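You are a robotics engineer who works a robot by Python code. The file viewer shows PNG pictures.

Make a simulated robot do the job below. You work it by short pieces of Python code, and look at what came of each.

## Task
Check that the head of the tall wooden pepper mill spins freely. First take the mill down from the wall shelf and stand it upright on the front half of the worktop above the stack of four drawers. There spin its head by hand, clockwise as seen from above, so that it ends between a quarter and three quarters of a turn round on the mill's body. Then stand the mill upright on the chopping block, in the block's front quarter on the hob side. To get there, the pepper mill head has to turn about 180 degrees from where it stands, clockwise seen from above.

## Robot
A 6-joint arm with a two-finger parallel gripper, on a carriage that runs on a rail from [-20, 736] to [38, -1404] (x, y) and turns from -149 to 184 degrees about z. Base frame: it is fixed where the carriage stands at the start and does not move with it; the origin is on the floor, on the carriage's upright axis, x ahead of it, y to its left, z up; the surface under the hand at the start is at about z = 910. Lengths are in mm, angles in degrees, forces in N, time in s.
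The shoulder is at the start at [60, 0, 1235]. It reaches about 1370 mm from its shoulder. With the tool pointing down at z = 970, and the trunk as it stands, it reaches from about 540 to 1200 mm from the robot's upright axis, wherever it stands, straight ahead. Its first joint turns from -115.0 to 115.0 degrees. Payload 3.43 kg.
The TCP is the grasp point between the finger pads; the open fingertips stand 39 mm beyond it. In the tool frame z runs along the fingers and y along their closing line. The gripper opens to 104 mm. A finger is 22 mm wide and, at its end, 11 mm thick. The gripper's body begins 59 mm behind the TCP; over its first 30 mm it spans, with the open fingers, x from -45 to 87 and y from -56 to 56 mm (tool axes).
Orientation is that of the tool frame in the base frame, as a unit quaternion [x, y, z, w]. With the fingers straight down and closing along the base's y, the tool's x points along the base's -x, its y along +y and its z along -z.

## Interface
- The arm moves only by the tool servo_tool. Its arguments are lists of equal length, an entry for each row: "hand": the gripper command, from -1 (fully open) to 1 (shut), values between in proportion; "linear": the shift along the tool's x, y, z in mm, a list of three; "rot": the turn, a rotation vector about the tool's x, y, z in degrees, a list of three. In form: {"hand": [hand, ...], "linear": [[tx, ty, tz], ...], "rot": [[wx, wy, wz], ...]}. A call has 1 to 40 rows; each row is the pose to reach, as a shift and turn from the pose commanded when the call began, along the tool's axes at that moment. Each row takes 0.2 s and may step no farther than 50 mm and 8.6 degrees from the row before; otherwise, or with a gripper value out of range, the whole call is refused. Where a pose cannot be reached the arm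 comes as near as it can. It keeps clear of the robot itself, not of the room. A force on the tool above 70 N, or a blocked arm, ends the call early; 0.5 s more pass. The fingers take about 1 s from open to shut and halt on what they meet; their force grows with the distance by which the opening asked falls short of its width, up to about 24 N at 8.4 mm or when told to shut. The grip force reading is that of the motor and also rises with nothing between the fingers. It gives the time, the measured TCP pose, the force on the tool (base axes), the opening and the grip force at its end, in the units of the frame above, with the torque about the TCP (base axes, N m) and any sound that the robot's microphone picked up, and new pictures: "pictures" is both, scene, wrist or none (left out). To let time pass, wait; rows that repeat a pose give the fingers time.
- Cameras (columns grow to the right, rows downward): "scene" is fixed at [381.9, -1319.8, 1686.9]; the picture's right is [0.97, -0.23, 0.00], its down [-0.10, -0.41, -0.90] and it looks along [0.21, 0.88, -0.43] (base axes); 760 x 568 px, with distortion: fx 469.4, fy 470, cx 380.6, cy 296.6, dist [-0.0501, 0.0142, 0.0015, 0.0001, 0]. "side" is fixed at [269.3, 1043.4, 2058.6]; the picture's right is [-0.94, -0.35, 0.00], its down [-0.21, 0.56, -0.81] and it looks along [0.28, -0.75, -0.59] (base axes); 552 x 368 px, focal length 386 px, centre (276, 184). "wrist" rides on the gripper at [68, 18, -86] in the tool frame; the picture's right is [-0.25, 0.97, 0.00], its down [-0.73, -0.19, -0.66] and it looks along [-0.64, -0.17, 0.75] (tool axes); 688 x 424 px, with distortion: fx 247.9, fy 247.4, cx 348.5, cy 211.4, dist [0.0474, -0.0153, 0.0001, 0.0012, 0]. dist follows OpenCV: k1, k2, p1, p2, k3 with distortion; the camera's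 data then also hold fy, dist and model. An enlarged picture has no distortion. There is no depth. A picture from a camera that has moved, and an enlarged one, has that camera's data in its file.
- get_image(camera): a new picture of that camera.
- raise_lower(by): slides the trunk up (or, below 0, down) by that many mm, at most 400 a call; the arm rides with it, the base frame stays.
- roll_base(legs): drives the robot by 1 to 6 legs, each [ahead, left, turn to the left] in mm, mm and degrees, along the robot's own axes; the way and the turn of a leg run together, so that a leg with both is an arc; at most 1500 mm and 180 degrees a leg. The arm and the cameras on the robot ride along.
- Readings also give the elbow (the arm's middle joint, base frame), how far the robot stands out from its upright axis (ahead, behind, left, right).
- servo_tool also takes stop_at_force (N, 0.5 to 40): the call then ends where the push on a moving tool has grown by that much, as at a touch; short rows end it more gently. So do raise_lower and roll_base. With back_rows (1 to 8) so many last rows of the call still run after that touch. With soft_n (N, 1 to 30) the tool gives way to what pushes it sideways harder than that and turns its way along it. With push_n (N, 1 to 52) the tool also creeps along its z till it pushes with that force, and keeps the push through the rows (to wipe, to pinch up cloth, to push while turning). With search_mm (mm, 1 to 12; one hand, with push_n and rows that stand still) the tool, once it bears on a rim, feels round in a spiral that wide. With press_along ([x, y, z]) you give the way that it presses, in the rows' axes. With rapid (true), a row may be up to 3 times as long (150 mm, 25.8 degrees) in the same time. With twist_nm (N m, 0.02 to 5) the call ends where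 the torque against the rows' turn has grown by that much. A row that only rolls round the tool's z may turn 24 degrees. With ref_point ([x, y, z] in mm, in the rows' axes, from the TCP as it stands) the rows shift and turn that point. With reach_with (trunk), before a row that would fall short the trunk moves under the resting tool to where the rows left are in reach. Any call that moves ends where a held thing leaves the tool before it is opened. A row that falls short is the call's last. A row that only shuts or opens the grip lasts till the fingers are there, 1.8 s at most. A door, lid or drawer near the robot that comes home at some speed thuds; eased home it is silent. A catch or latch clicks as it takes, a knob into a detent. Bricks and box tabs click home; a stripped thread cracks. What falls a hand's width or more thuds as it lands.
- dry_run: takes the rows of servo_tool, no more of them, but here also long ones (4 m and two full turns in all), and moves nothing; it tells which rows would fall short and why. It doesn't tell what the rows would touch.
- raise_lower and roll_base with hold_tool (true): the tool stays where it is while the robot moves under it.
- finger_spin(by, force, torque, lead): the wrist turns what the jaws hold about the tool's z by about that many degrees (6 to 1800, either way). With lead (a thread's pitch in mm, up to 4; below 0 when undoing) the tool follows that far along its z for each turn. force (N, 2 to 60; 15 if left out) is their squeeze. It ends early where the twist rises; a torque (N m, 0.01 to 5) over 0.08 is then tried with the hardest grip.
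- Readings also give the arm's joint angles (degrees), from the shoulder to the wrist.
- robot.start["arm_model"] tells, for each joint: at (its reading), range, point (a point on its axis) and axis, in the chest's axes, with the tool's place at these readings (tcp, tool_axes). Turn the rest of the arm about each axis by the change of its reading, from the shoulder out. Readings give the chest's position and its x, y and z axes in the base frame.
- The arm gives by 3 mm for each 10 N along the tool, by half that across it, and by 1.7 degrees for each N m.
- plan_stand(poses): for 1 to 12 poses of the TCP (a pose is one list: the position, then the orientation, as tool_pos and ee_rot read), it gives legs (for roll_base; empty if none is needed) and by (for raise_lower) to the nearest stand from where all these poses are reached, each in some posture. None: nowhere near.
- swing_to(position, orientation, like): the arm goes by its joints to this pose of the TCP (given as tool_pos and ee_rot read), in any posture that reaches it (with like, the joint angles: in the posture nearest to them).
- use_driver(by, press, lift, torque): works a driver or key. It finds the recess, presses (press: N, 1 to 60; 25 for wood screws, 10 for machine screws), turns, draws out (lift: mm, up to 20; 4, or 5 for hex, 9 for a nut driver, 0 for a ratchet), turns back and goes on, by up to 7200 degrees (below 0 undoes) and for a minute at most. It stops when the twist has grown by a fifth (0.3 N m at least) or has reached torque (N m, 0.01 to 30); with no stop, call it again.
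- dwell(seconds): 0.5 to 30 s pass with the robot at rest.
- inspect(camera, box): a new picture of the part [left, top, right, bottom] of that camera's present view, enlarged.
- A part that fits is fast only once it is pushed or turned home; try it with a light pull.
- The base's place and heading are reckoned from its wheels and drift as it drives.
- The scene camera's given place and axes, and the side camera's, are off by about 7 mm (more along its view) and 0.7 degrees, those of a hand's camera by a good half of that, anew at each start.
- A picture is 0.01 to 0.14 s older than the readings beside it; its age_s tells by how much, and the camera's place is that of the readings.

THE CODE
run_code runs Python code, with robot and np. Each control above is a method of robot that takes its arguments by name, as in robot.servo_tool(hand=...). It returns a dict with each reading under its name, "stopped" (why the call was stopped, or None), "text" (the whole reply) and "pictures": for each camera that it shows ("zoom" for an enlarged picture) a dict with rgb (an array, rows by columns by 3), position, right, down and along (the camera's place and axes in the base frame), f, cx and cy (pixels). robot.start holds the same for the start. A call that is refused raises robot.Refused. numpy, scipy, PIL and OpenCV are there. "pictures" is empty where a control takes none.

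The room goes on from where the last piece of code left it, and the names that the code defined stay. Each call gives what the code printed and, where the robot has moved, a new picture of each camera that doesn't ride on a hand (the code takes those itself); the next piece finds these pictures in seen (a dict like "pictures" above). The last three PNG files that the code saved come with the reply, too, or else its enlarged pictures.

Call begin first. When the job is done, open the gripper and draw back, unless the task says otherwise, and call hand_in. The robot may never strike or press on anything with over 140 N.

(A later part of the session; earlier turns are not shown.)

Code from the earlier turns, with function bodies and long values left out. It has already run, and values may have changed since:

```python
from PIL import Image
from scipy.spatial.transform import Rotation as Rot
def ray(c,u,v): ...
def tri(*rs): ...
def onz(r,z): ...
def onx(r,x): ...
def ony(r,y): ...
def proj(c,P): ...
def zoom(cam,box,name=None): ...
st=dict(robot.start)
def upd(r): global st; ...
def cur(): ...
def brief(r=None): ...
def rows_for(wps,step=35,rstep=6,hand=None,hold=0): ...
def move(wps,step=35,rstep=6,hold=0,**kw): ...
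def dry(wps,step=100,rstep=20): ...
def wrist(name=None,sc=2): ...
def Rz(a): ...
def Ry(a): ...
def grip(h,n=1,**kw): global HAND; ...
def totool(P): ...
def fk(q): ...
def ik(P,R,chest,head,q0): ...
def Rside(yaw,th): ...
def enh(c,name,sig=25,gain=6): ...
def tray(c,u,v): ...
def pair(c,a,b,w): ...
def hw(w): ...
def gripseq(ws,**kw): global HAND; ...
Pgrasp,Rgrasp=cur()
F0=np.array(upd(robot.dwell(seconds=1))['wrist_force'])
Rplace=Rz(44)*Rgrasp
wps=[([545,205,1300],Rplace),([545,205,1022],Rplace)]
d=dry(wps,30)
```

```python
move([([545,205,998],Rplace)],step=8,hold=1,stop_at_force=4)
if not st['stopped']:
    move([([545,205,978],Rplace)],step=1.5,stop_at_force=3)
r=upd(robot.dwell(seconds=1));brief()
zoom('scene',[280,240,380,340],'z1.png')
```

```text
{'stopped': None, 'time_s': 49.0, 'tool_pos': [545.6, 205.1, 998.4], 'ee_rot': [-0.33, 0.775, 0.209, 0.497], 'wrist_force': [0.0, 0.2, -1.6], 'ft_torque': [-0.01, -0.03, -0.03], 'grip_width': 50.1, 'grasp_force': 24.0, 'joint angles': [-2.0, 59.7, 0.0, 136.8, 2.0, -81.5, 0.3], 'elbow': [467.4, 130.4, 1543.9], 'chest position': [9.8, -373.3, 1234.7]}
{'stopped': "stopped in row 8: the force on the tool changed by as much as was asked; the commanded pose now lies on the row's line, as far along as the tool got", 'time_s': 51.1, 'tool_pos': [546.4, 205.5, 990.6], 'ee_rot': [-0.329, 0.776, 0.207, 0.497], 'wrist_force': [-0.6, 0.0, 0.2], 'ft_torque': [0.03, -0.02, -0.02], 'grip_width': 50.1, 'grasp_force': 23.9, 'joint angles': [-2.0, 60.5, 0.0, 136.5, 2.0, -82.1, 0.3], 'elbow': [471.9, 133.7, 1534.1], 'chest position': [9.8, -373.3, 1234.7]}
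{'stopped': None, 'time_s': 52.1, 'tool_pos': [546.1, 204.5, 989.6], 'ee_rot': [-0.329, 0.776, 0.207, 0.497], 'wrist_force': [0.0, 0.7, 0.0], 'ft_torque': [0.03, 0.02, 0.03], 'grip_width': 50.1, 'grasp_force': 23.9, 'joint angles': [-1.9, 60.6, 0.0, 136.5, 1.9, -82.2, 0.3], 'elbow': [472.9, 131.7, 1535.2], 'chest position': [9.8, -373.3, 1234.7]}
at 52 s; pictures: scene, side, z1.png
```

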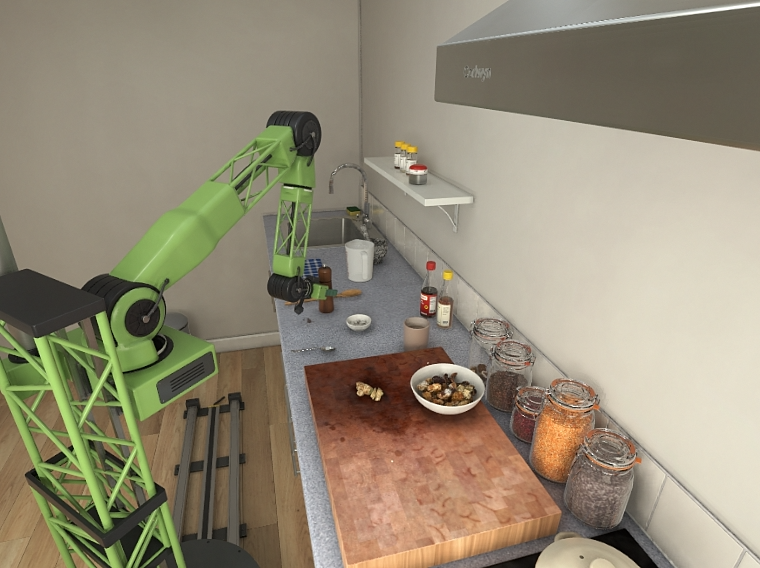

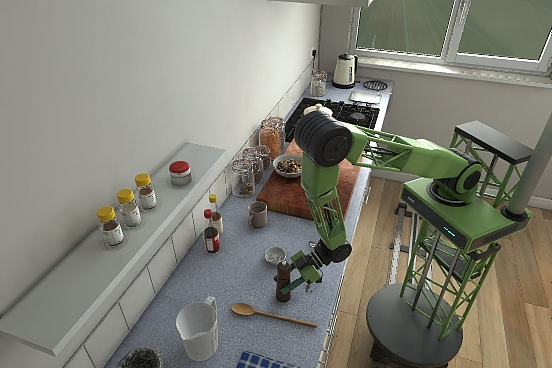

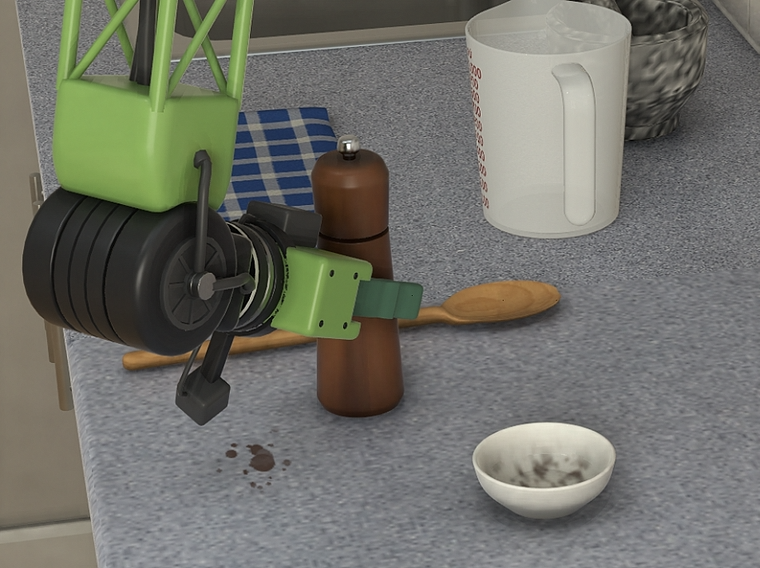

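```python
Pput,Rput=cur()
gripseq([44,48,52,56,62,72,84,84])
dirh=Rput.apply([0,0,1]);dirh[2]=0;dirh/=np.linalg.norm(dirh)
Pview=Pput-dirh*75+[0,0,25]
move([(Pview,Rput)],step=15,hold=3)
V0=wrist('w.png')
V0h=zoom('wrist',[300,130,450,280],'z1.png');V0b=zoom('wrist',[270,0,420,150])
SC0=zoom('scene',[280,240,380,340],'z2.png');SD0=zoom('side',[250,250,320,310])
```

```text
{'stopped': None, 'time_s': 54.7, 'tool_pos': [546.0, 204.5, 989.6], 'ee_rot': [-0.33, 0.776, 0.207, 0.496], 'wrist_force': [-0.3, -0.1, -1.1], 'ft_torque': [-0.01, -0.03, 0.0], 'grip_width': 83.7, 'grasp_force': 0.0, 'joint angles': [-2.0, 60.6, 0.0, 136.6, 1.9, -82.2, 0.2], 'elbow': [471.0, 135.2, 1533.3], 'chest position': [9.8, -373.3, 1234.7]}
{'stopped': None, 'time_s': 56.6, 'tool_pos': [492.4, 150.2, 1013.5], 'ee_rot': [-0.33, 0.776, 0.207, 0.496], 'wrist_force': [-0.4, 0.2, -0.5], 'ft_torque': [0.0, 0.0, -0.01], 'grip_width': 83.7, 'grasp_force': 0.1, 'joint angles': [-2.3, 60.3, 0.0, 146.3, 2.2, -91.7, 0.7], 'elbow': [468.2, 134.5, 1534.8], 'chest position': [9.8, -373.3, 1234.7]}
at 57 s; pictures: scene, side, w.png, z1.png, z2.png
```

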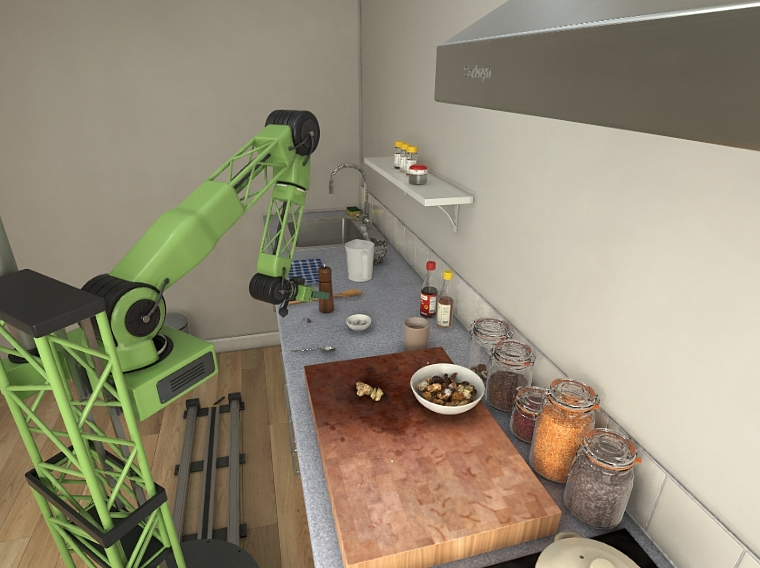

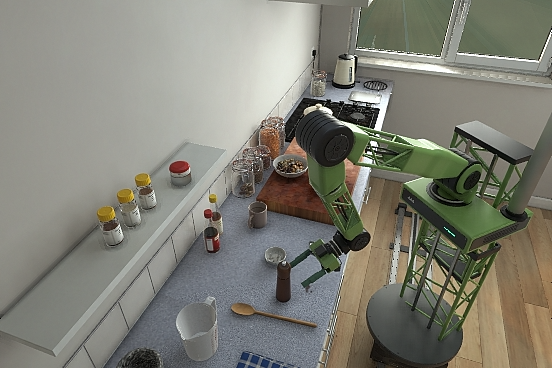

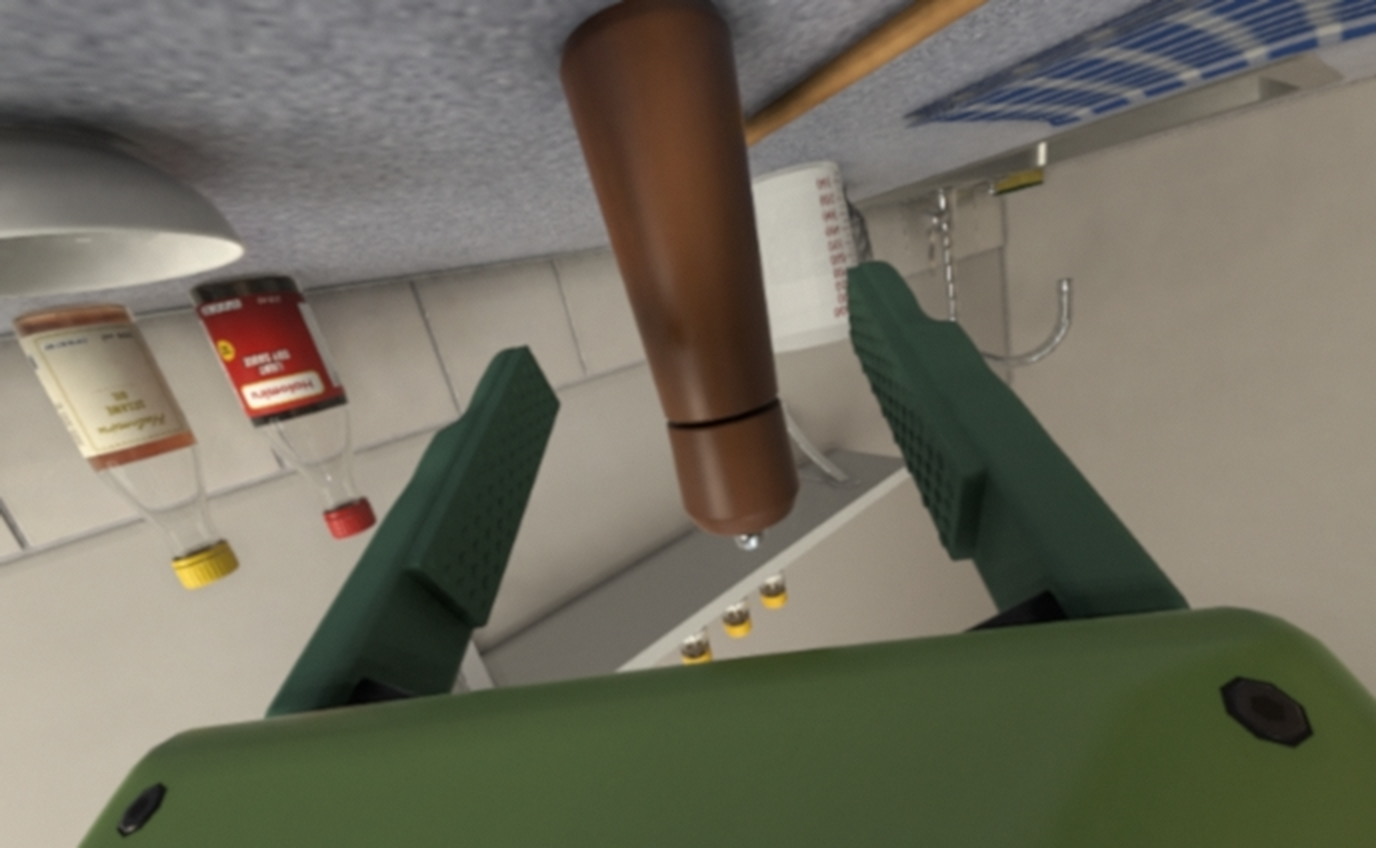

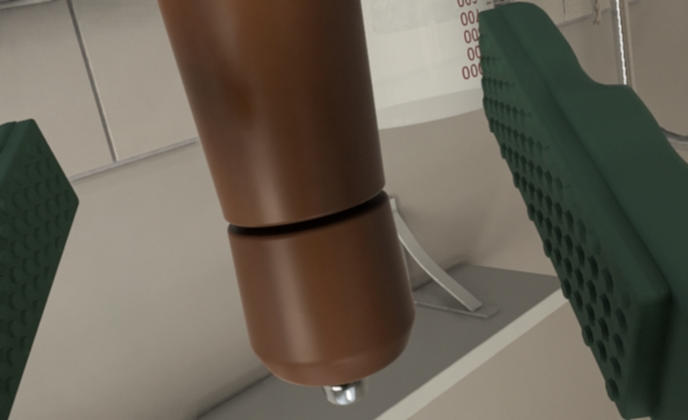

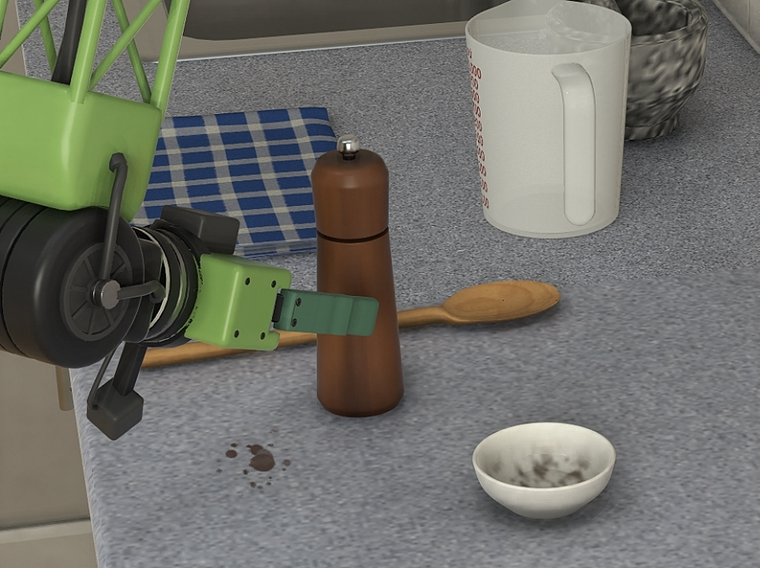

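```python
ch=np.array(st['chest position']);ax=np.array(st['chest axes'][0]);hd=np.degrees(np.arctan2(ax[1],ax[0]));sh=ch+60*ax
p0,R0=cur()
az=np.degrees(np.arctan2(*(Pput-sh)[[1,0]]));print(hd,az,st['joint angles'])
M=Pput[:2]+dirh[:2]*2
wps=[(p0+[0,0,50],Rside(az,42)),([p0[0]+5,p0[1]+5,1150],Rside(az,55)),([M[0],M[1],1170],Rside(az,90))]
q=st['joint angles'];pa,Ra=p0,R0
for pb,Rb in wps:
    for t in (.25,.5,.75,1):
        q,c=ik(pa+(np.array(pb)-pa)*t,Ra*Rot.from_rotvec((Ra.inv()*Rb).as_rotvec()*t),ch,hd,q);print(q,c)
    pa,Ra=np.array(pb),Rb
d=dry(wps,20,4)
```

```text
45.88327372325428 47.23623044093907 [-2.3, 60.3, 0.0, 146.3, 2.2, -91.7, 0.7]
[ -2.1  57.    0.  146.3   1.7 -84.    0.4] 0.0
[ -2.   53.7   0.  145.9   1.2 -76.1   0.2] 0.0
[ -1.8  50.5   0.  145.2   0.7 -67.9   0.1] 0.0
[ -1.6  47.5   0.  144.2   0.2 -59.6   0.1] 0.0
[ -1.6  43.9   0.  143.    0.2 -51.6   0. ] 0.0
[ -1.6  40.5   0.  141.5   0.2 -43.6   0. ] 0.0
[ -1.6  37.5   0.  139.8   0.3 -35.6  -0. ] 0.0
[ -1.6  34.7   0.  137.9   0.3 -27.6  -0.1] 0.0
[ -1.5  33.9   0.  131.8   0.3 -11.9  -0.2] 0.0
[ -1.4  34.2   0.  125.4  -0.4   2.9   0.5] 0.0
[ -1.4  35.4   0.  118.7  -0.   17.2   0. ] 0.0
[ -1.3  37.3   0.  111.9   0.   30.8  -0. ] 0.0
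every row is in reach
at 57 s; pictures: scene, side
```

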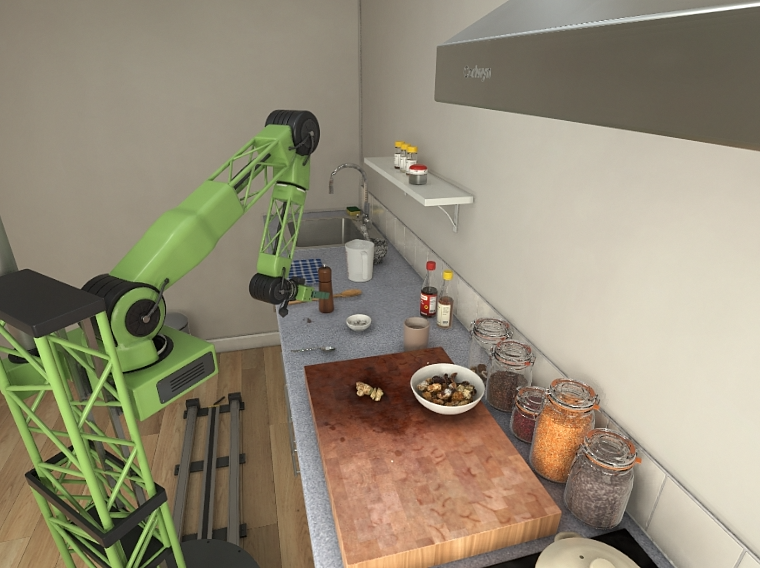

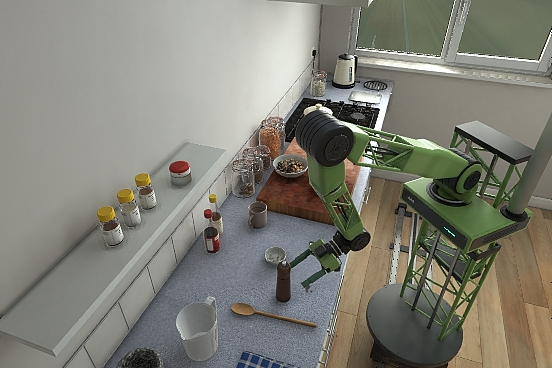

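```python
HAND=-1.0
move(wps,step=20,rstep=3.5,hold=2)
T0=wrist('w.png')
SC1=zoom('scene',[280,240,380,340],'z2.png');SD1=zoom('side',[250,250,320,310],'z1.png')
```

```text
{'stopped': None, 'time_s': 61.4, 'tool_pos': [548.5, 205.0, 1172.1], 'ee_rot': [-0.401, 0.916, 0.0, 0.002], 'wrist_force': [-0.6, -0.9, -0.9], 'ft_torque': [0.01, -0.02, -0.02], 'grip_width': 103.6, 'grasp_force': 0.0, 'joint angles': [-1.3, 37.2, 0.0, 112.0, -0.1, 30.6, -0.1], 'elbow': [360.1, 2.8, 1756.6], 'chest position': [9.7, -373.3, 1234.7]}
at 61 s; pictures: scene, side, w.png, z2.png, z1.png
```

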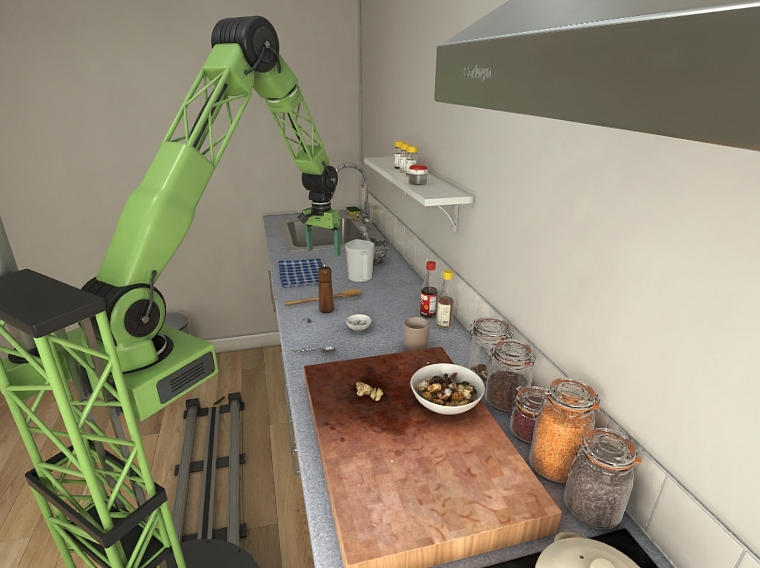

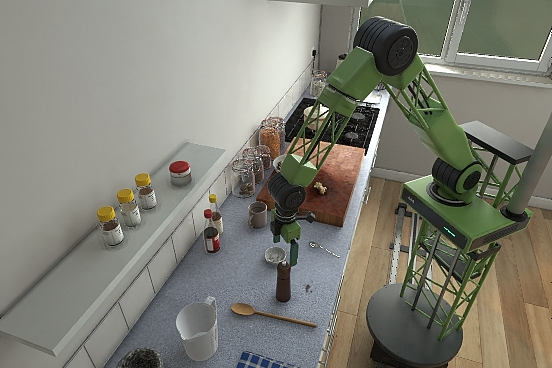

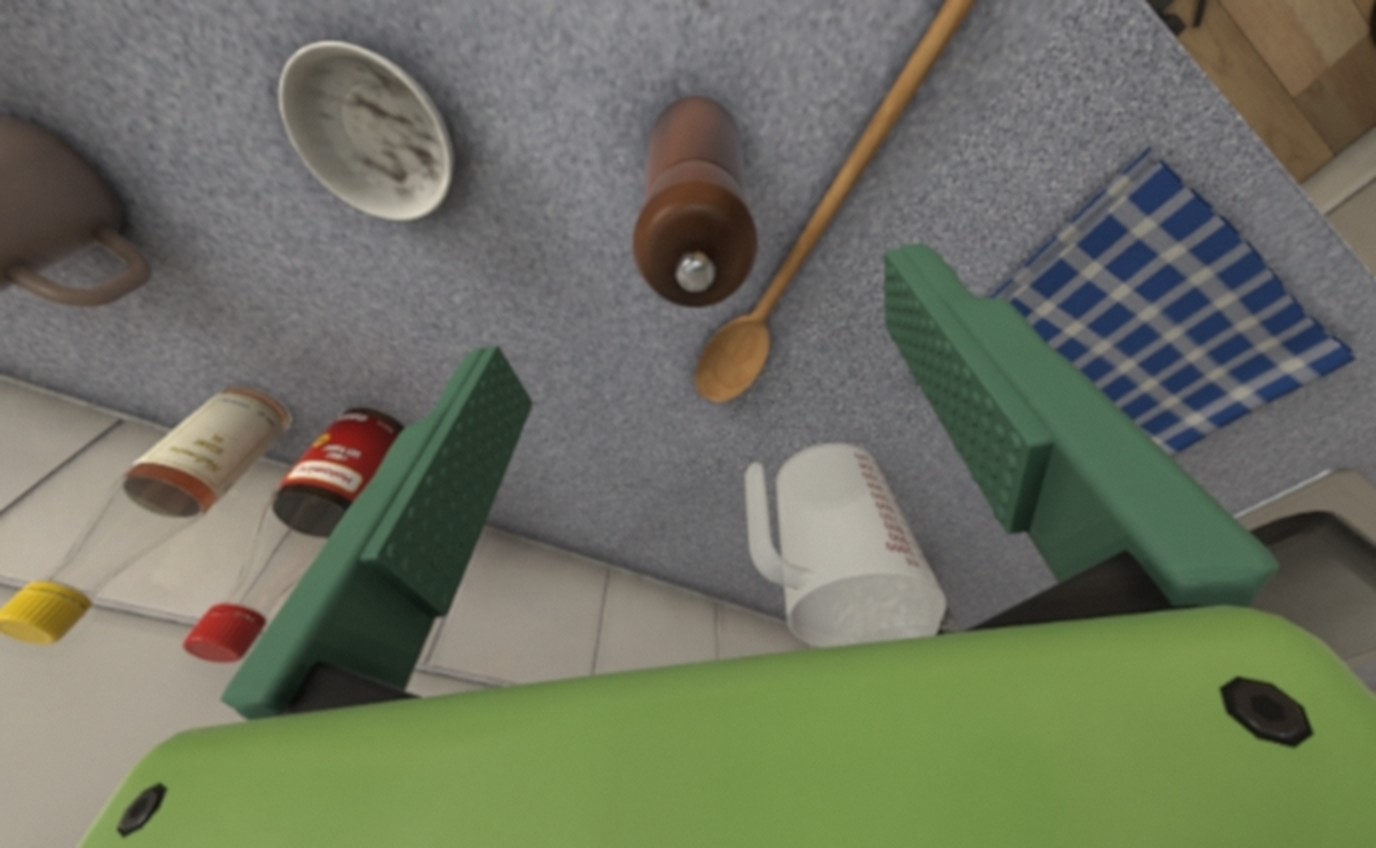

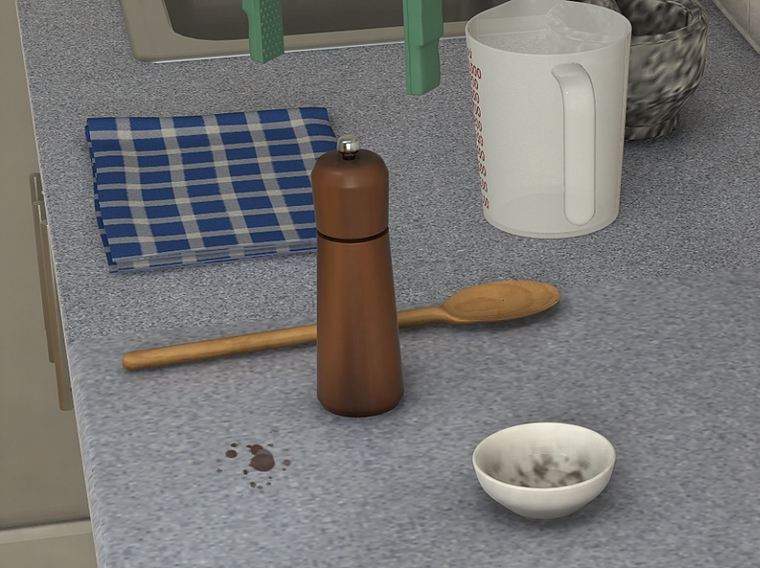

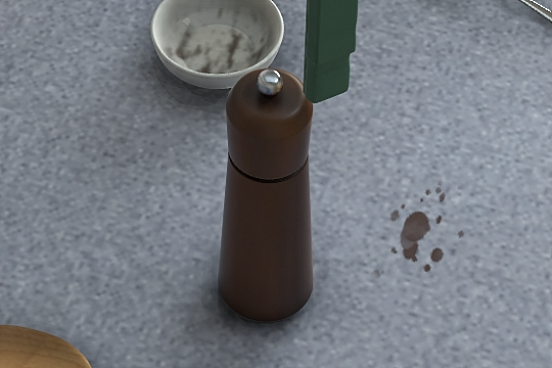

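```python
TV={}
for a in (0,-90,90):
    move([([M[0],M[1],1135],Rside(az+a,90))],step=15,rstep=8,hold=3)
    c=zoom('wrist',[290,70,410,200]);TV[a]=(c,cur())
Image.fromarray(np.vstack([TV[a][0]['rgb'] for a in (0,-90,90)])).save('z1.png')
print(c['rgb'].shape)
```

```text
{'stopped': None, 'time_s': 63.5, 'tool_pos': [547.3, 207.1, 1134.9], 'ee_rot': [-0.401, 0.916, 0.003, -0.002], 'wrist_force': [-0.3, -0.1, 0.9], 'ft_torque': [-0.01, -0.06, -0.04], 'grip_width': 103.6, 'grasp_force': 0.1, 'joint angles': [-1.3, 39.7, 0.0, 112.8, 0.8, 27.6, -0.9], 'elbow': [378.1, 20.9, 1736.3], 'chest position': [9.7, -373.3, 1234.7]}
{'stopped': None, 'time_s': 66.6, 'tool_pos': [547.6, 206.2, 1133.9], 'ee_rot': [0.365, 0.931, -0.002, 0.001], 'wrist_force': [0.2, -0.3, -0.4], 'ft_torque': [-0.04, -0.04, 0.03], 'grip_width': 103.6, 'grasp_force': 0.0, 'joint angles': [-1.4, 39.8, 0.0, 112.7, -0.2, 27.7, 90.3], 'elbow': [378.0, 21.6, 1734.1], 'chest position': [9.8, -373.3, 1234.7]}
{'stopped': None, 'time_s': 69.2, 'tool_pos': [547.9, 205.2, 1134.4], 'ee_rot': [0.899, 0.437, -0.004, -0.01], 'wrist_force': [-0.4, -0.1, 0.3], 'ft_torque': [0.01, 0.02, 0.01], 'grip_width': 103.6, 'grasp_force': 0.0, 'joint angles': [-1.0, 39.7, 0.0, 112.9, 2.6, 27.4, 172.7], 'elbow': [378.9, 17.5, 1737.5], 'chest position': [10.1, -373.5, 1234.7]}
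(420, 688, 3)
at 69 s; pictures: scene, side, z1.png
```

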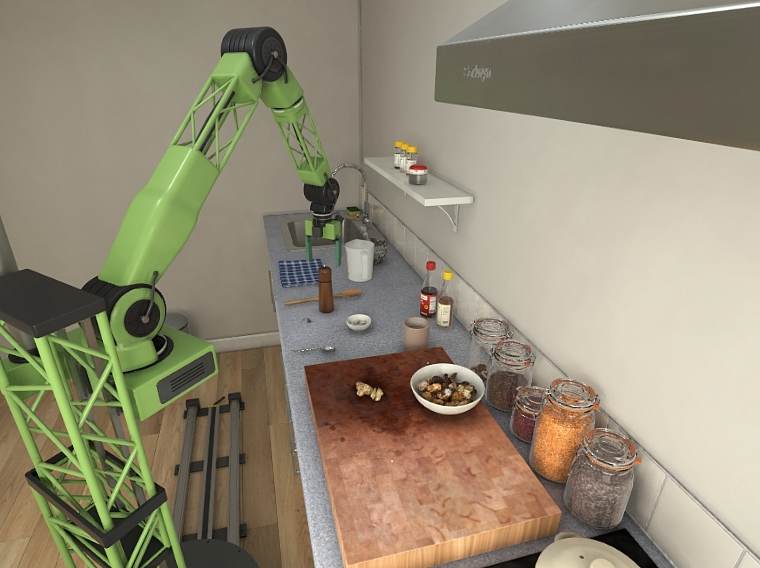

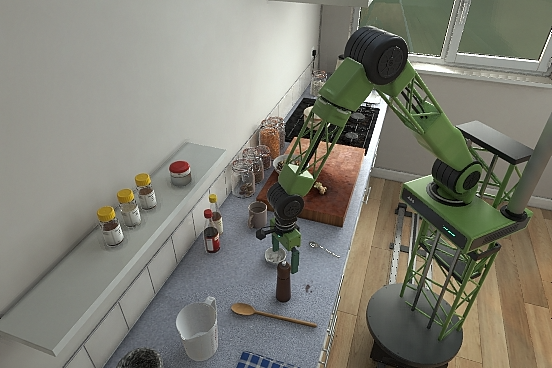

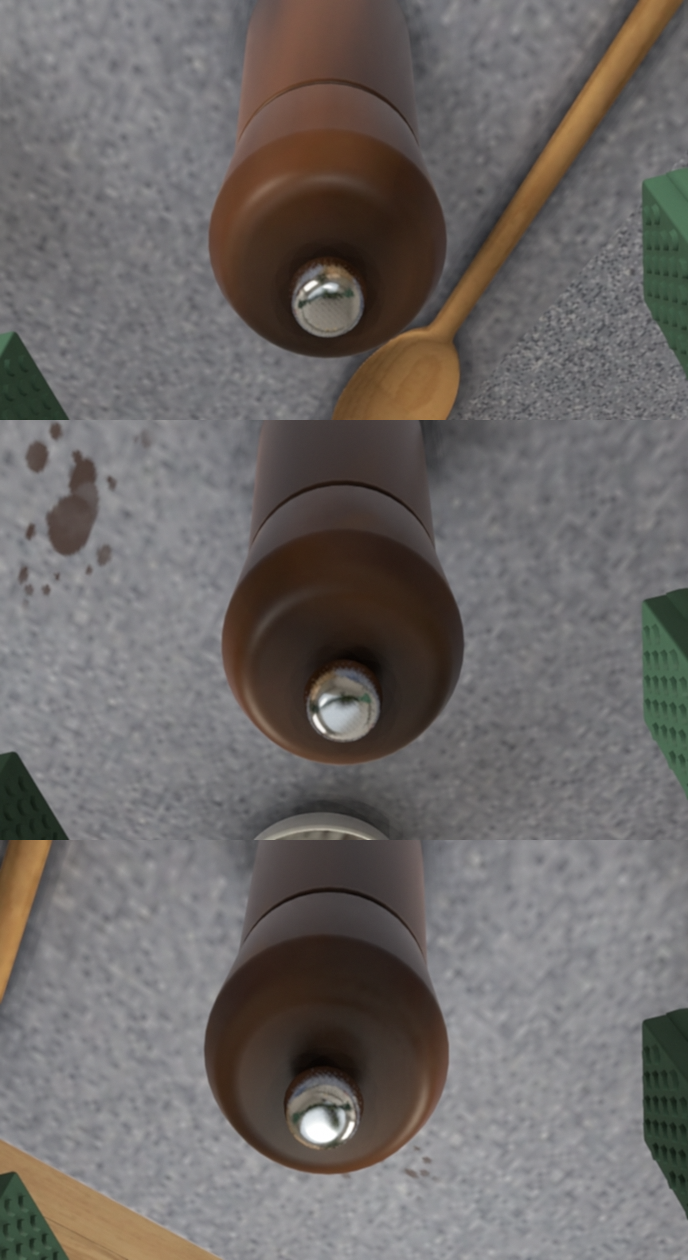

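```python
TV[-175]=TV.pop(90)
move([([M[0],M[1],1135],Rside(az+a,90)) for a in (-90,0,90)],step=15,rstep=8,hold=3)
c=zoom('wrist',[290,70,410,200],'z1.png');TV[90]=(c,cur())
def solveaxis(obs,z):
    A=[];b=[]
    for (c,(p,R)),uv in obs:
        q=onz(ray(c,*uv),z)[:2];Rm=R.as_matrix()[:2,:2]
        A.append(np.c_[np.eye(2),Rm]);b.append(q)
    A=np.vstack(A);b=np.concatenate(b);x=np.linalg.lstsq(A,b,rcond=None)[0];print(x.round(2),(A@x-b).round(2));return x
solveaxis([(TV[0],(328,298)),(TV[-90],(344,283)),(TV[-175],(323,269))],1086)
solveaxis([(TV[0],(327,240)),(TV[-90],(343,228)),(TV[-175],(326,213))],1068)
```

```text
{'stopped': None, 'time_s': 76.8, 'tool_pos': [548.6, 207.5, 1136.6], 'ee_rot': [0.931, -0.364, -0.002, 0.0], 'wrist_force': [0.3, 0.2, -0.2], 'ft_torque': [-0.01, 0.01, 0.01], 'grip_width': 103.6, 'grasp_force': 0.0, 'joint angles': [-1.3, 39.7, 0.0, 112.6, 0.5, 27.8, -90.5], 'elbow': [379.2, 18.8, 1736.4], 'chest position': [9.8, -373.3, 1234.7]}
[550.1 208.1  -4.1  -2.7] [-0.6 -0.1  0.7 -0.5 -0.1  0.6]
[550.1 207.8  -1.5  -2.1] [-0.4 -0.1  0.5 -0.4 -0.1  0.4]
at 77 s; pictures: scene, side, z1.png
```

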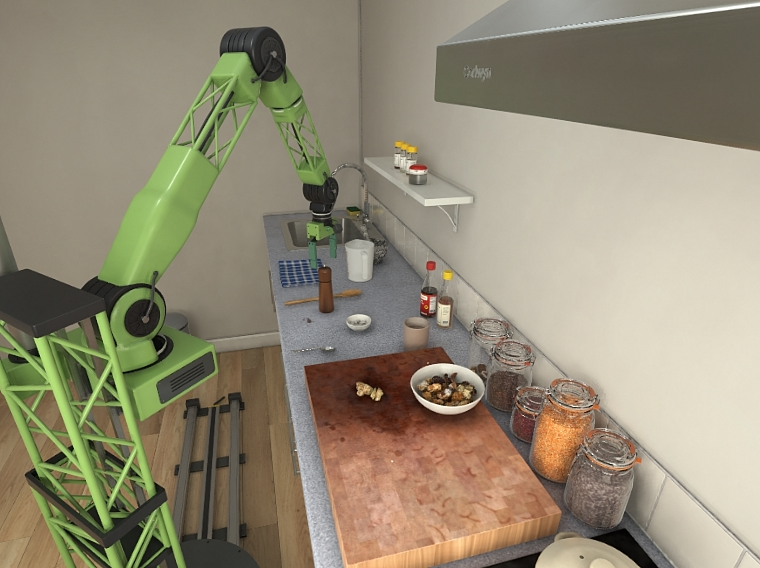

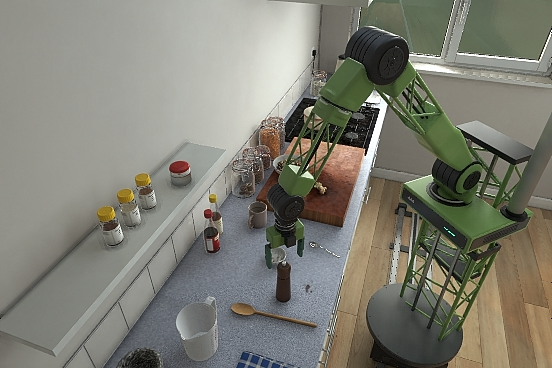

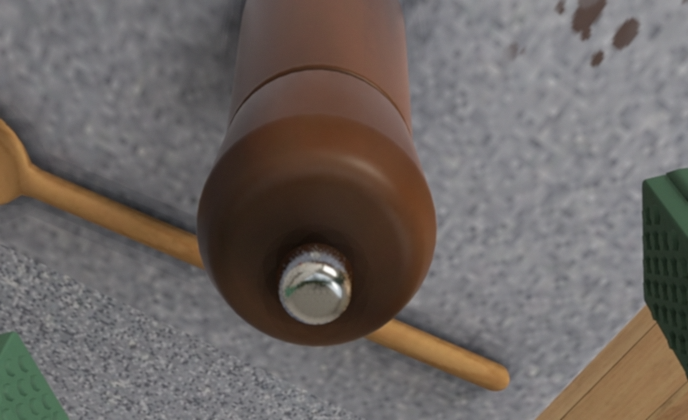

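```python
x=solveaxis([(TV[0],(328,298)),(TV[-90],(344,283)),(TV[-175],(323,269)),(TV[90],(315,286))],1086)
x2=solveaxis([(TV[0],(327,240)),(TV[-90],(343,228)),(TV[-175],(326,213)),(TV[90],(317,229))],1068)
M=(x[:2]+x2[:2])/2
HAND=hw(75)
move([([M[0],M[1],1135],Rside(az+90,90)),([M[0],M[1],1069],Rside(az+90,90))],step=8,hold=3,stop_at_force=6)
H0=wrist('w.png')
zoom('scene',[280,220,380,320],'z2.png');zoom('side',[250,240,320,310],'z1.png')
```

```text
[550.5 208.1  -3.8  -3. ] [-0.1 -0.5  0.7 -0.5  0.2  1.1 -0.8 -0. ]
[550.5 207.8  -1.2  -2.4] [ 0.  -0.4  0.5 -0.3  0.2  0.9 -0.8 -0.1]
{'stopped': None, 'time_s': 80.5, 'tool_pos': [549.9, 208.7, 1067.9], 'ee_rot': [0.931, -0.365, 0.001, -0.001], 'wrist_force': [0.3, -0.2, -0.1], 'ft_torque': [-0.01, 0.0, 0.02], 'grip_width': 74.9, 'grasp_force': 0.0, 'joint angles': [-1.4, 44.7, 0.0, 113.6, -0.6, 21.6, -89.4], 'elbow': [403.6, 51.1, 1692.9], 'chest position': [9.8, -373.3, 1234.7]}
at 80 s; pictures: scene, side, w.png, z2.png, z1.png
```

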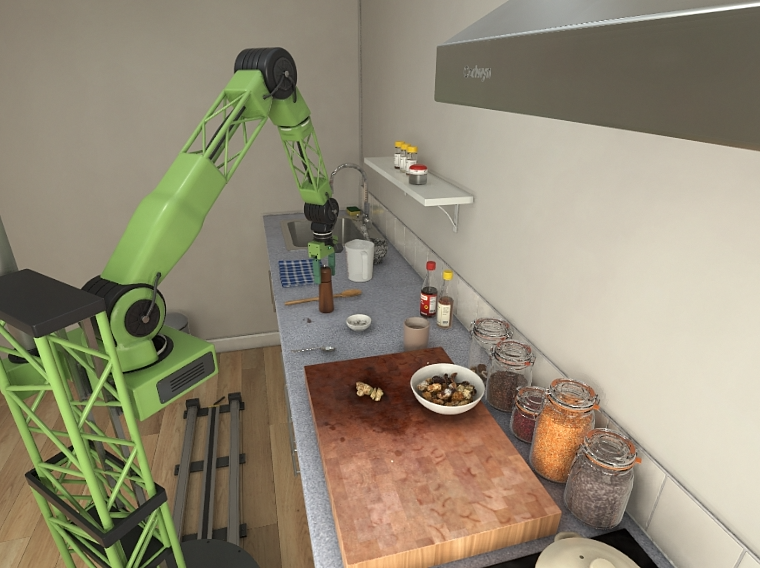

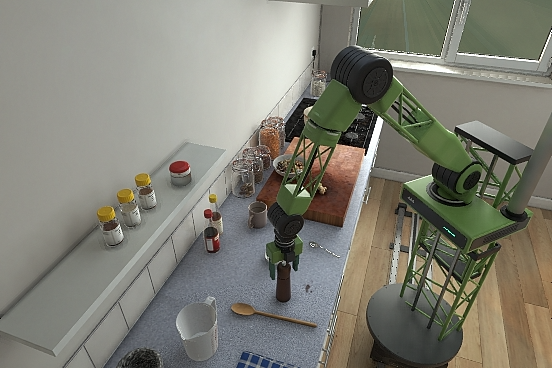

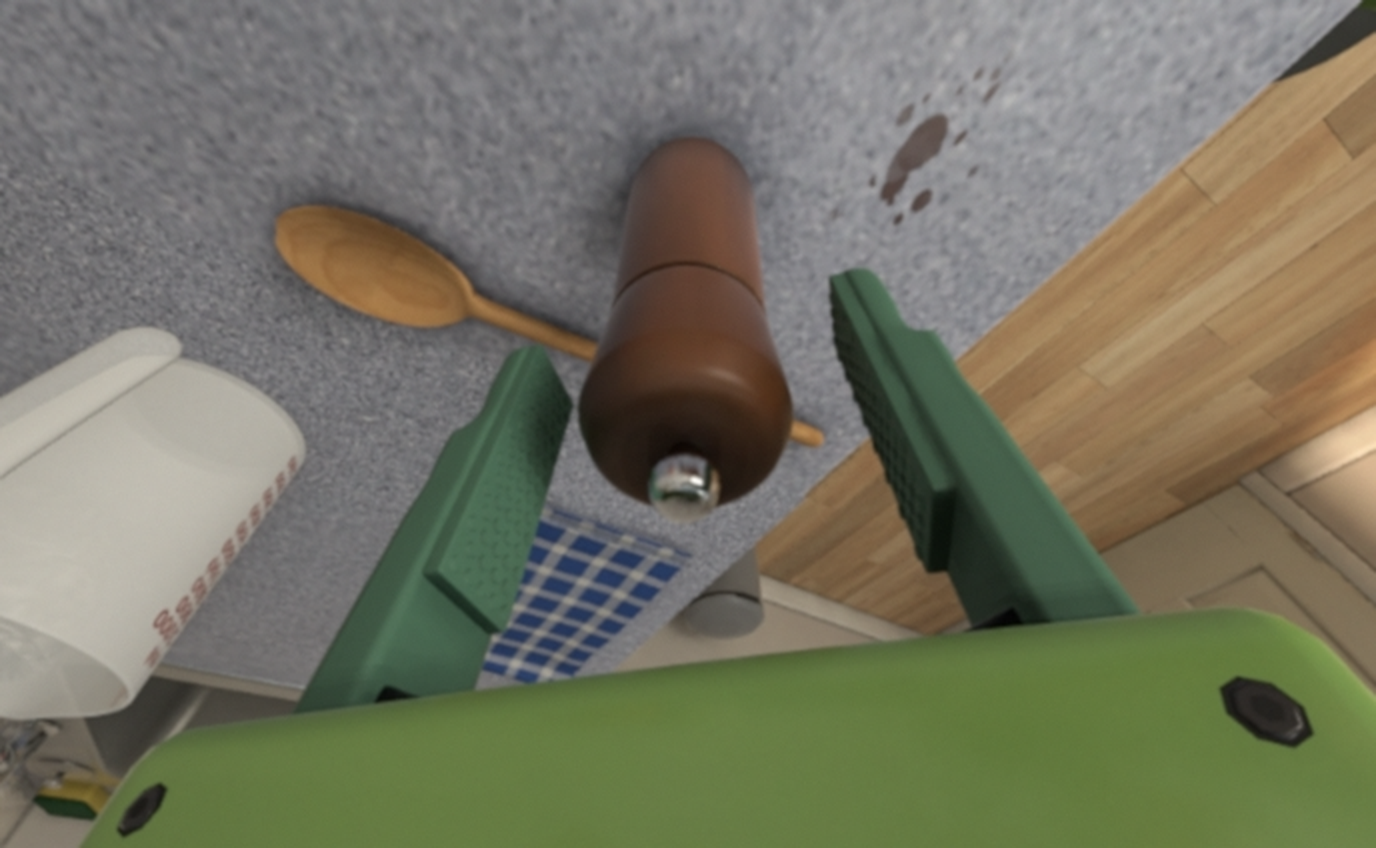

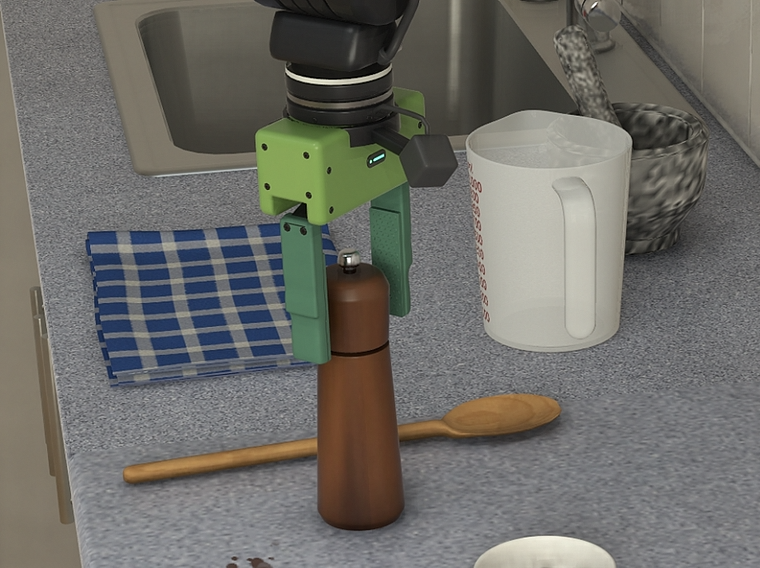

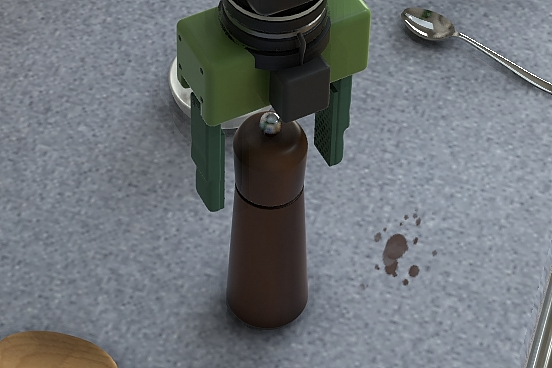

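```python
def roll(deg,step=6,hold=3,**kw):
    n=int(np.ceil(abs(deg)/step));W=[[0,0,deg*(i+1)/n] for i in range(n)]+[[0,0,deg]]*hold
    r=upd(robot.servo_tool(hand=[HAND]*len(W),linear=[[0,0,0]]*len(W),rot=W,**kw));brief(r);return r
BOX=[270,60,420,270]
REF={}
REF[0]=(zoom('wrist',BOX),cur())
for a in (45,90,135,180):
    roll(45,9);REF[a]=(zoom('wrist',BOX),cur())
print(REF[0][0]['rgb'].shape)
Image.fromarray(np.hstack([REF[a][0]['rgb'][:,200:490] for a in REF])).save('z1.png')
```

```text
{'stopped': None, 'time_s': 82.1, 'tool_pos': [549.6, 208.1, 1066.1], 'ee_rot': [0.72, -0.694, 0.002, 0.001], 'wrist_force': [-0.1, 0.1, -0.7], 'ft_torque': [0.0, -0.04, 0.01], 'grip_width': 74.9, 'grasp_force': 0.1, 'joint angles': [-1.4, 44.8, 0.0, 113.6, -0.7, 21.7, -44.3], 'elbow': [406.0, 52.2, 1695.3], 'chest position': [9.8, -373.3, 1234.7]}
{'stopped': None, 'time_s': 83.8, 'tool_pos': [549.8, 207.8, 1067.9], 'ee_rot': [-0.401, 0.916, -0.001, 0.002], 'wrist_force': [-0.7, 0.2, -0.4], 'ft_torque': [0.02, 0.02, 0.03], 'grip_width': 74.9, 'grasp_force': 0.1, 'joint angles': [-1.3, 44.8, 0.0, 113.6, -0.5, 21.4, 0.4], 'elbow': [406.0, 52.2, 1695.3], 'chest position': [9.8, -373.3, 1234.7]}
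{'stopped': None, 'time_s': 85.5, 'tool_pos': [549.9, 207.9, 1068.2], 'ee_rot': [-0.019, 1.0, -0.002, 0.002], 'wrist_force': [-0.2, 1.1, 0.4], 'ft_torque': [-0.01, -0.01, 0.0], 'grip_width': 74.9, 'grasp_force': 0.0, 'joint angles': [-1.4, 44.8, 0.0, 113.5, -0.8, 21.7, 45.8], 'elbow': [406.0, 52.2, 1695.3], 'chest position': [9.8, -373.3, 1234.7]}
{'stopped': None, 'time_s': 87.2, 'tool_pos': [551.0, 206.9, 1067.4], 'ee_rot': [0.366, 0.931, 0.002, 0.001], 'wrist_force': [0.2, -0.1, 0.9], 'ft_torque': [-0.01, -0.01, 0.01], 'grip_width': 74.9, 'grasp_force': 0.1, 'joint angles': [-1.3, 44.7, 0.0, 113.6, -0.4, 21.4, 90.5], 'elbow': [405.4, 50.9, 1692.0], 'chest position': [9.8, -373.3, 1234.7]}
(420, 688, 3)
at 87 s; pictures: scene, side, z1.png
```

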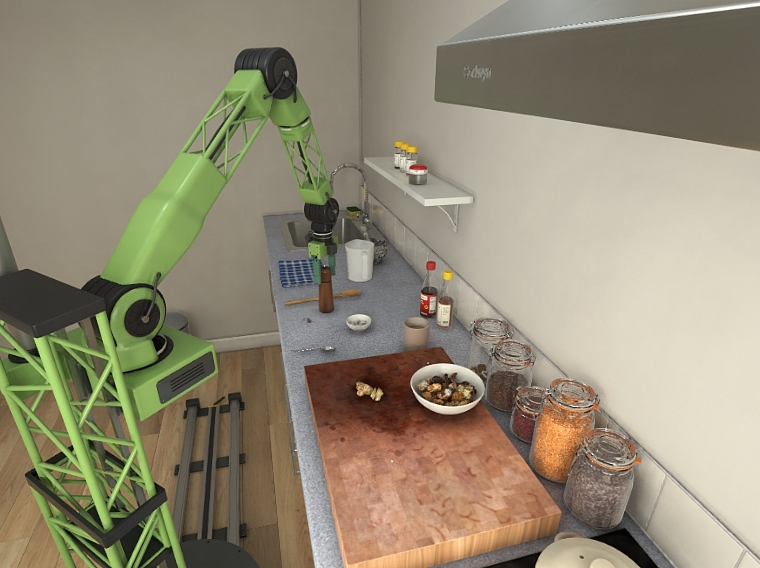

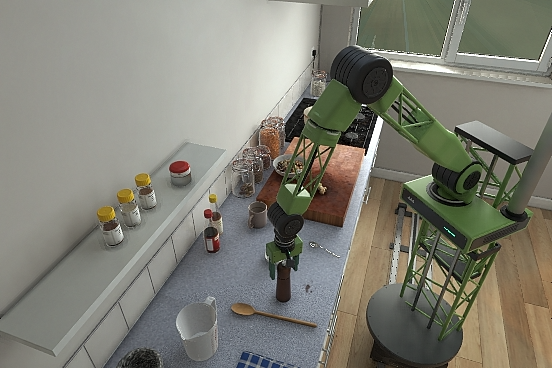

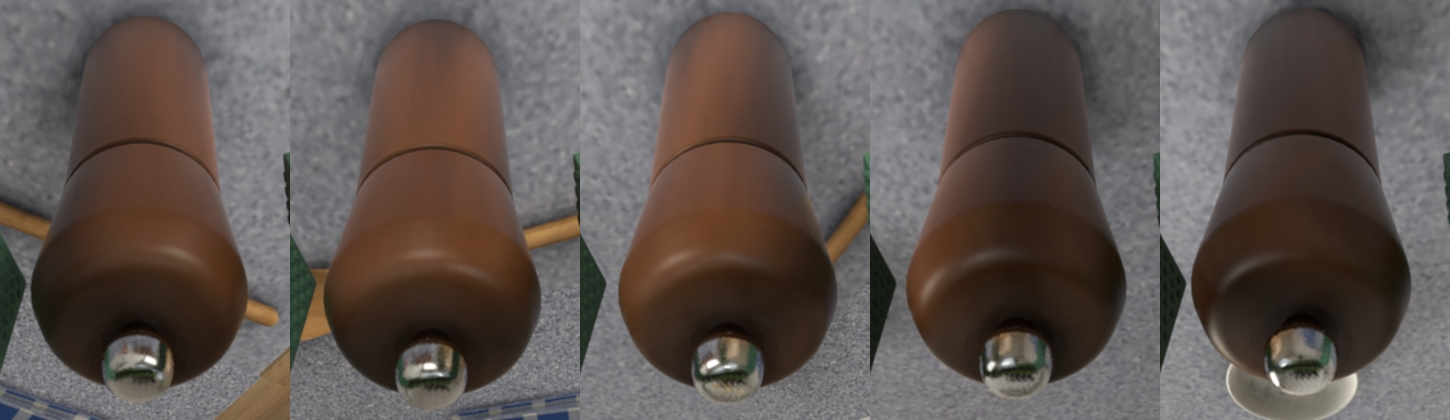

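```python
kp={0:(338,371),45:(341,373),90:(347,369),135:(345,362),180:(340,360)}
x=solveaxis([(REF[a],kp[a]) for a in kp],1084)
rp={0:(339,288),45:(342,292),90:(347,287),135:(346,281),180:(341,277)}
x2=solveaxis([(REF[a],rp[a]) for a in rp],1065)
mean=np.mean([REF[a][1][0] for a in REF],axis=0);print(mean)
roll(-180,9)
```

```text
[549.1 208.   -8.2  -4.6] [-0.1 -0.4  0.3  0.2  0.  -0.1  0.3  0.5 -0.5 -0.2]
[549.4 208.1  -1.6  -2.8] [-0.2 -0.1  0.4 -0.1 -0.  -0.1  0.   0.6 -0.2 -0.3]
[ 550.   207.9 1067.5]
{'stopped': None, 'time_s': 91.9, 'tool_pos': [549.8, 207.7, 1067.3], 'ee_rot': [0.931, -0.365, 0.001, -0.001], 'wrist_force': [0.8, 0.0, 0.4], 'ft_torque': [0.02, 0.01, 0.03], 'grip_width': 74.9, 'grasp_force': 0.0, 'joint angles': [-1.3, 44.8, 0.0, 113.6, 0.1, 21.6, -90.1], 'elbow': [404.5, 51.5, 1690.2], 'chest position': [9.8, -373.3, 1234.7]}
at 92 s; pictures: scene, side
```

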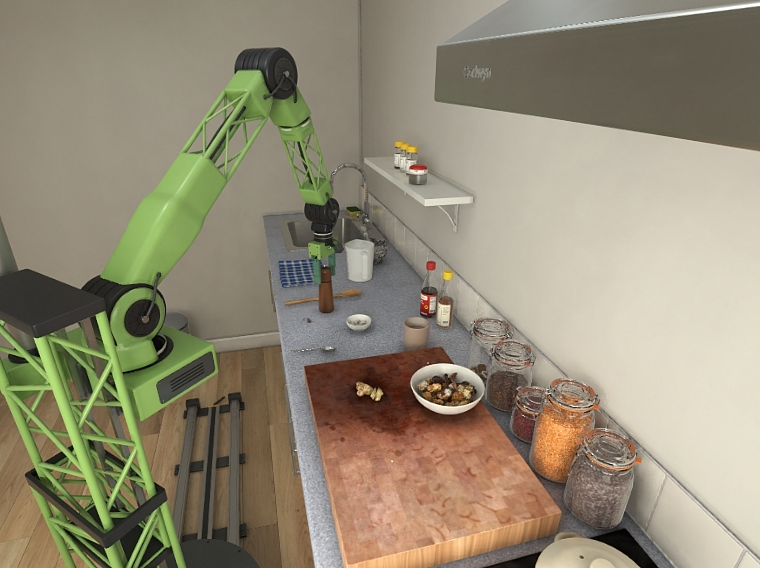

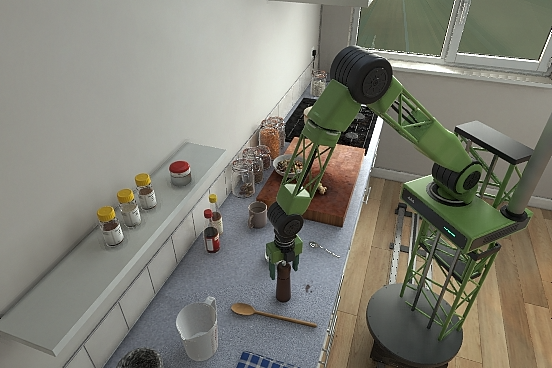

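```python
def shift(dv,n=1,hold=2,**kw):
    p0,R0=cur();v=R0.inv().apply(dv);L=[(v*(i+1)/n).tolist() for i in range(n)]+[v.tolist()]*hold
    r=upd(robot.servo_tool(hand=[HAND]*len(L),linear=L,rot=[[0,0,0]]*len(L),**kw));brief(r);return r
shift([-0.6,0.1,0])
SB=[295,255,355,325]
SCr=zoom('scene',SB);SDr=zoom('side',[250,250,320,310])
gripseq([62,55,51,48,45,42,38,34,34,34])
r=upd(robot.dwell(seconds=1));brief()
shift([0,0,-1.2]);r=upd(robot.dwell(seconds=1));brief()
SP={0:(zoom('wrist',BOX,'z1.png'),zoom('scene',SB,'z2.png'),zoom('side',[250,250,320,310]),cur())}
```

```text
{'stopped': None, 'time_s': 92.6, 'tool_pos': [549.4, 206.9, 1068.1], 'ee_rot': [0.931, -0.365, 0.001, -0.001], 'wrist_force': [0.0, 0.4, -0.1], 'ft_torque': [-0.02, 0.01, 0.0], 'grip_width': 74.9, 'grasp_force': 0.0, 'joint angles': [-1.3, 44.7, 0.0, 113.6, 0.1, 21.5, -89.9], 'elbow': [403.9, 51.6, 1690.1], 'chest position': [9.8, -373.3, 1234.7]}
{'stopped': None, 'time_s': 95.4, 'tool_pos': [549.7, 207.0, 1067.9], 'ee_rot': [0.931, -0.365, 0.001, -0.001], 'wrist_force': [1.0, 0.4, -0.6], 'ft_torque': [0.02, 0.02, -0.01], 'grip_width': 48.2, 'grasp_force': 23.5, 'joint angles': [-1.3, 44.8, 0.0, 113.6, 0.1, 21.5, -90.0], 'elbow': [404.9, 52.7, 1691.9], 'chest position': [9.8, -373.3, 1234.7]}
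{'stopped': None, 'time_s': 96.4, 'tool_pos': [549.6, 207.0, 1067.9], 'ee_rot': [0.931, -0.365, 0.001, -0.001], 'wrist_force': [0.6, 0.4, 0.8], 'ft_torque': [0.0, -0.04, -0.02], 'grip_width': 48.2, 'grasp_force': 23.6, 'joint angles': [-1.3, 44.8, 0.0, 113.6, 0.1, 21.5, -90.0], 'elbow': [404.9, 52.7, 1691.9], 'chest position': [9.8, -373.3, 1234.7]}
{'stopped': None, 'time_s': 97.1, 'tool_pos': [549.7, 207.0, 1067.8], 'ee_rot': [0.931, -0.365, 0.0, 0.0], 'wrist_force': [1.2, 0.9, 1.5], 'ft_torque': [-0.03, 0.03, -0.02], 'grip_width': 48.2, 'grasp_force': 22.7, 'joint angles': [-1.3, 44.8, 0.0, 113.5, 0.1, 21.6, -90.0], 'elbow': [404.9, 52.7, 1691.9], 'chest position': [9.7, -373.4, 1234.8]}
{'stopped': None, 'time_s': 98.1, 'tool_pos': [549.7, 207.0, 1067.8], 'ee_rot': [0.931, -0.365, 0.0, 0.0], 'wrist_force': [0.0, 0.6, 2.8], 'ft_torque': [-0.06, 0.03, 0.04], 'grip_width': 48.2, 'grasp_force': 23.3, 'joint angles': [-1.3, 44.8, 0.0, 113.5, 0.1, 21.6, -90.0], 'elbow': [404.9, 52.7, 1691.9], 'chest position': [9.7, -373.4, 1234.7]}
at 98 s; pictures: scene, side, z1.png, z2.png
```

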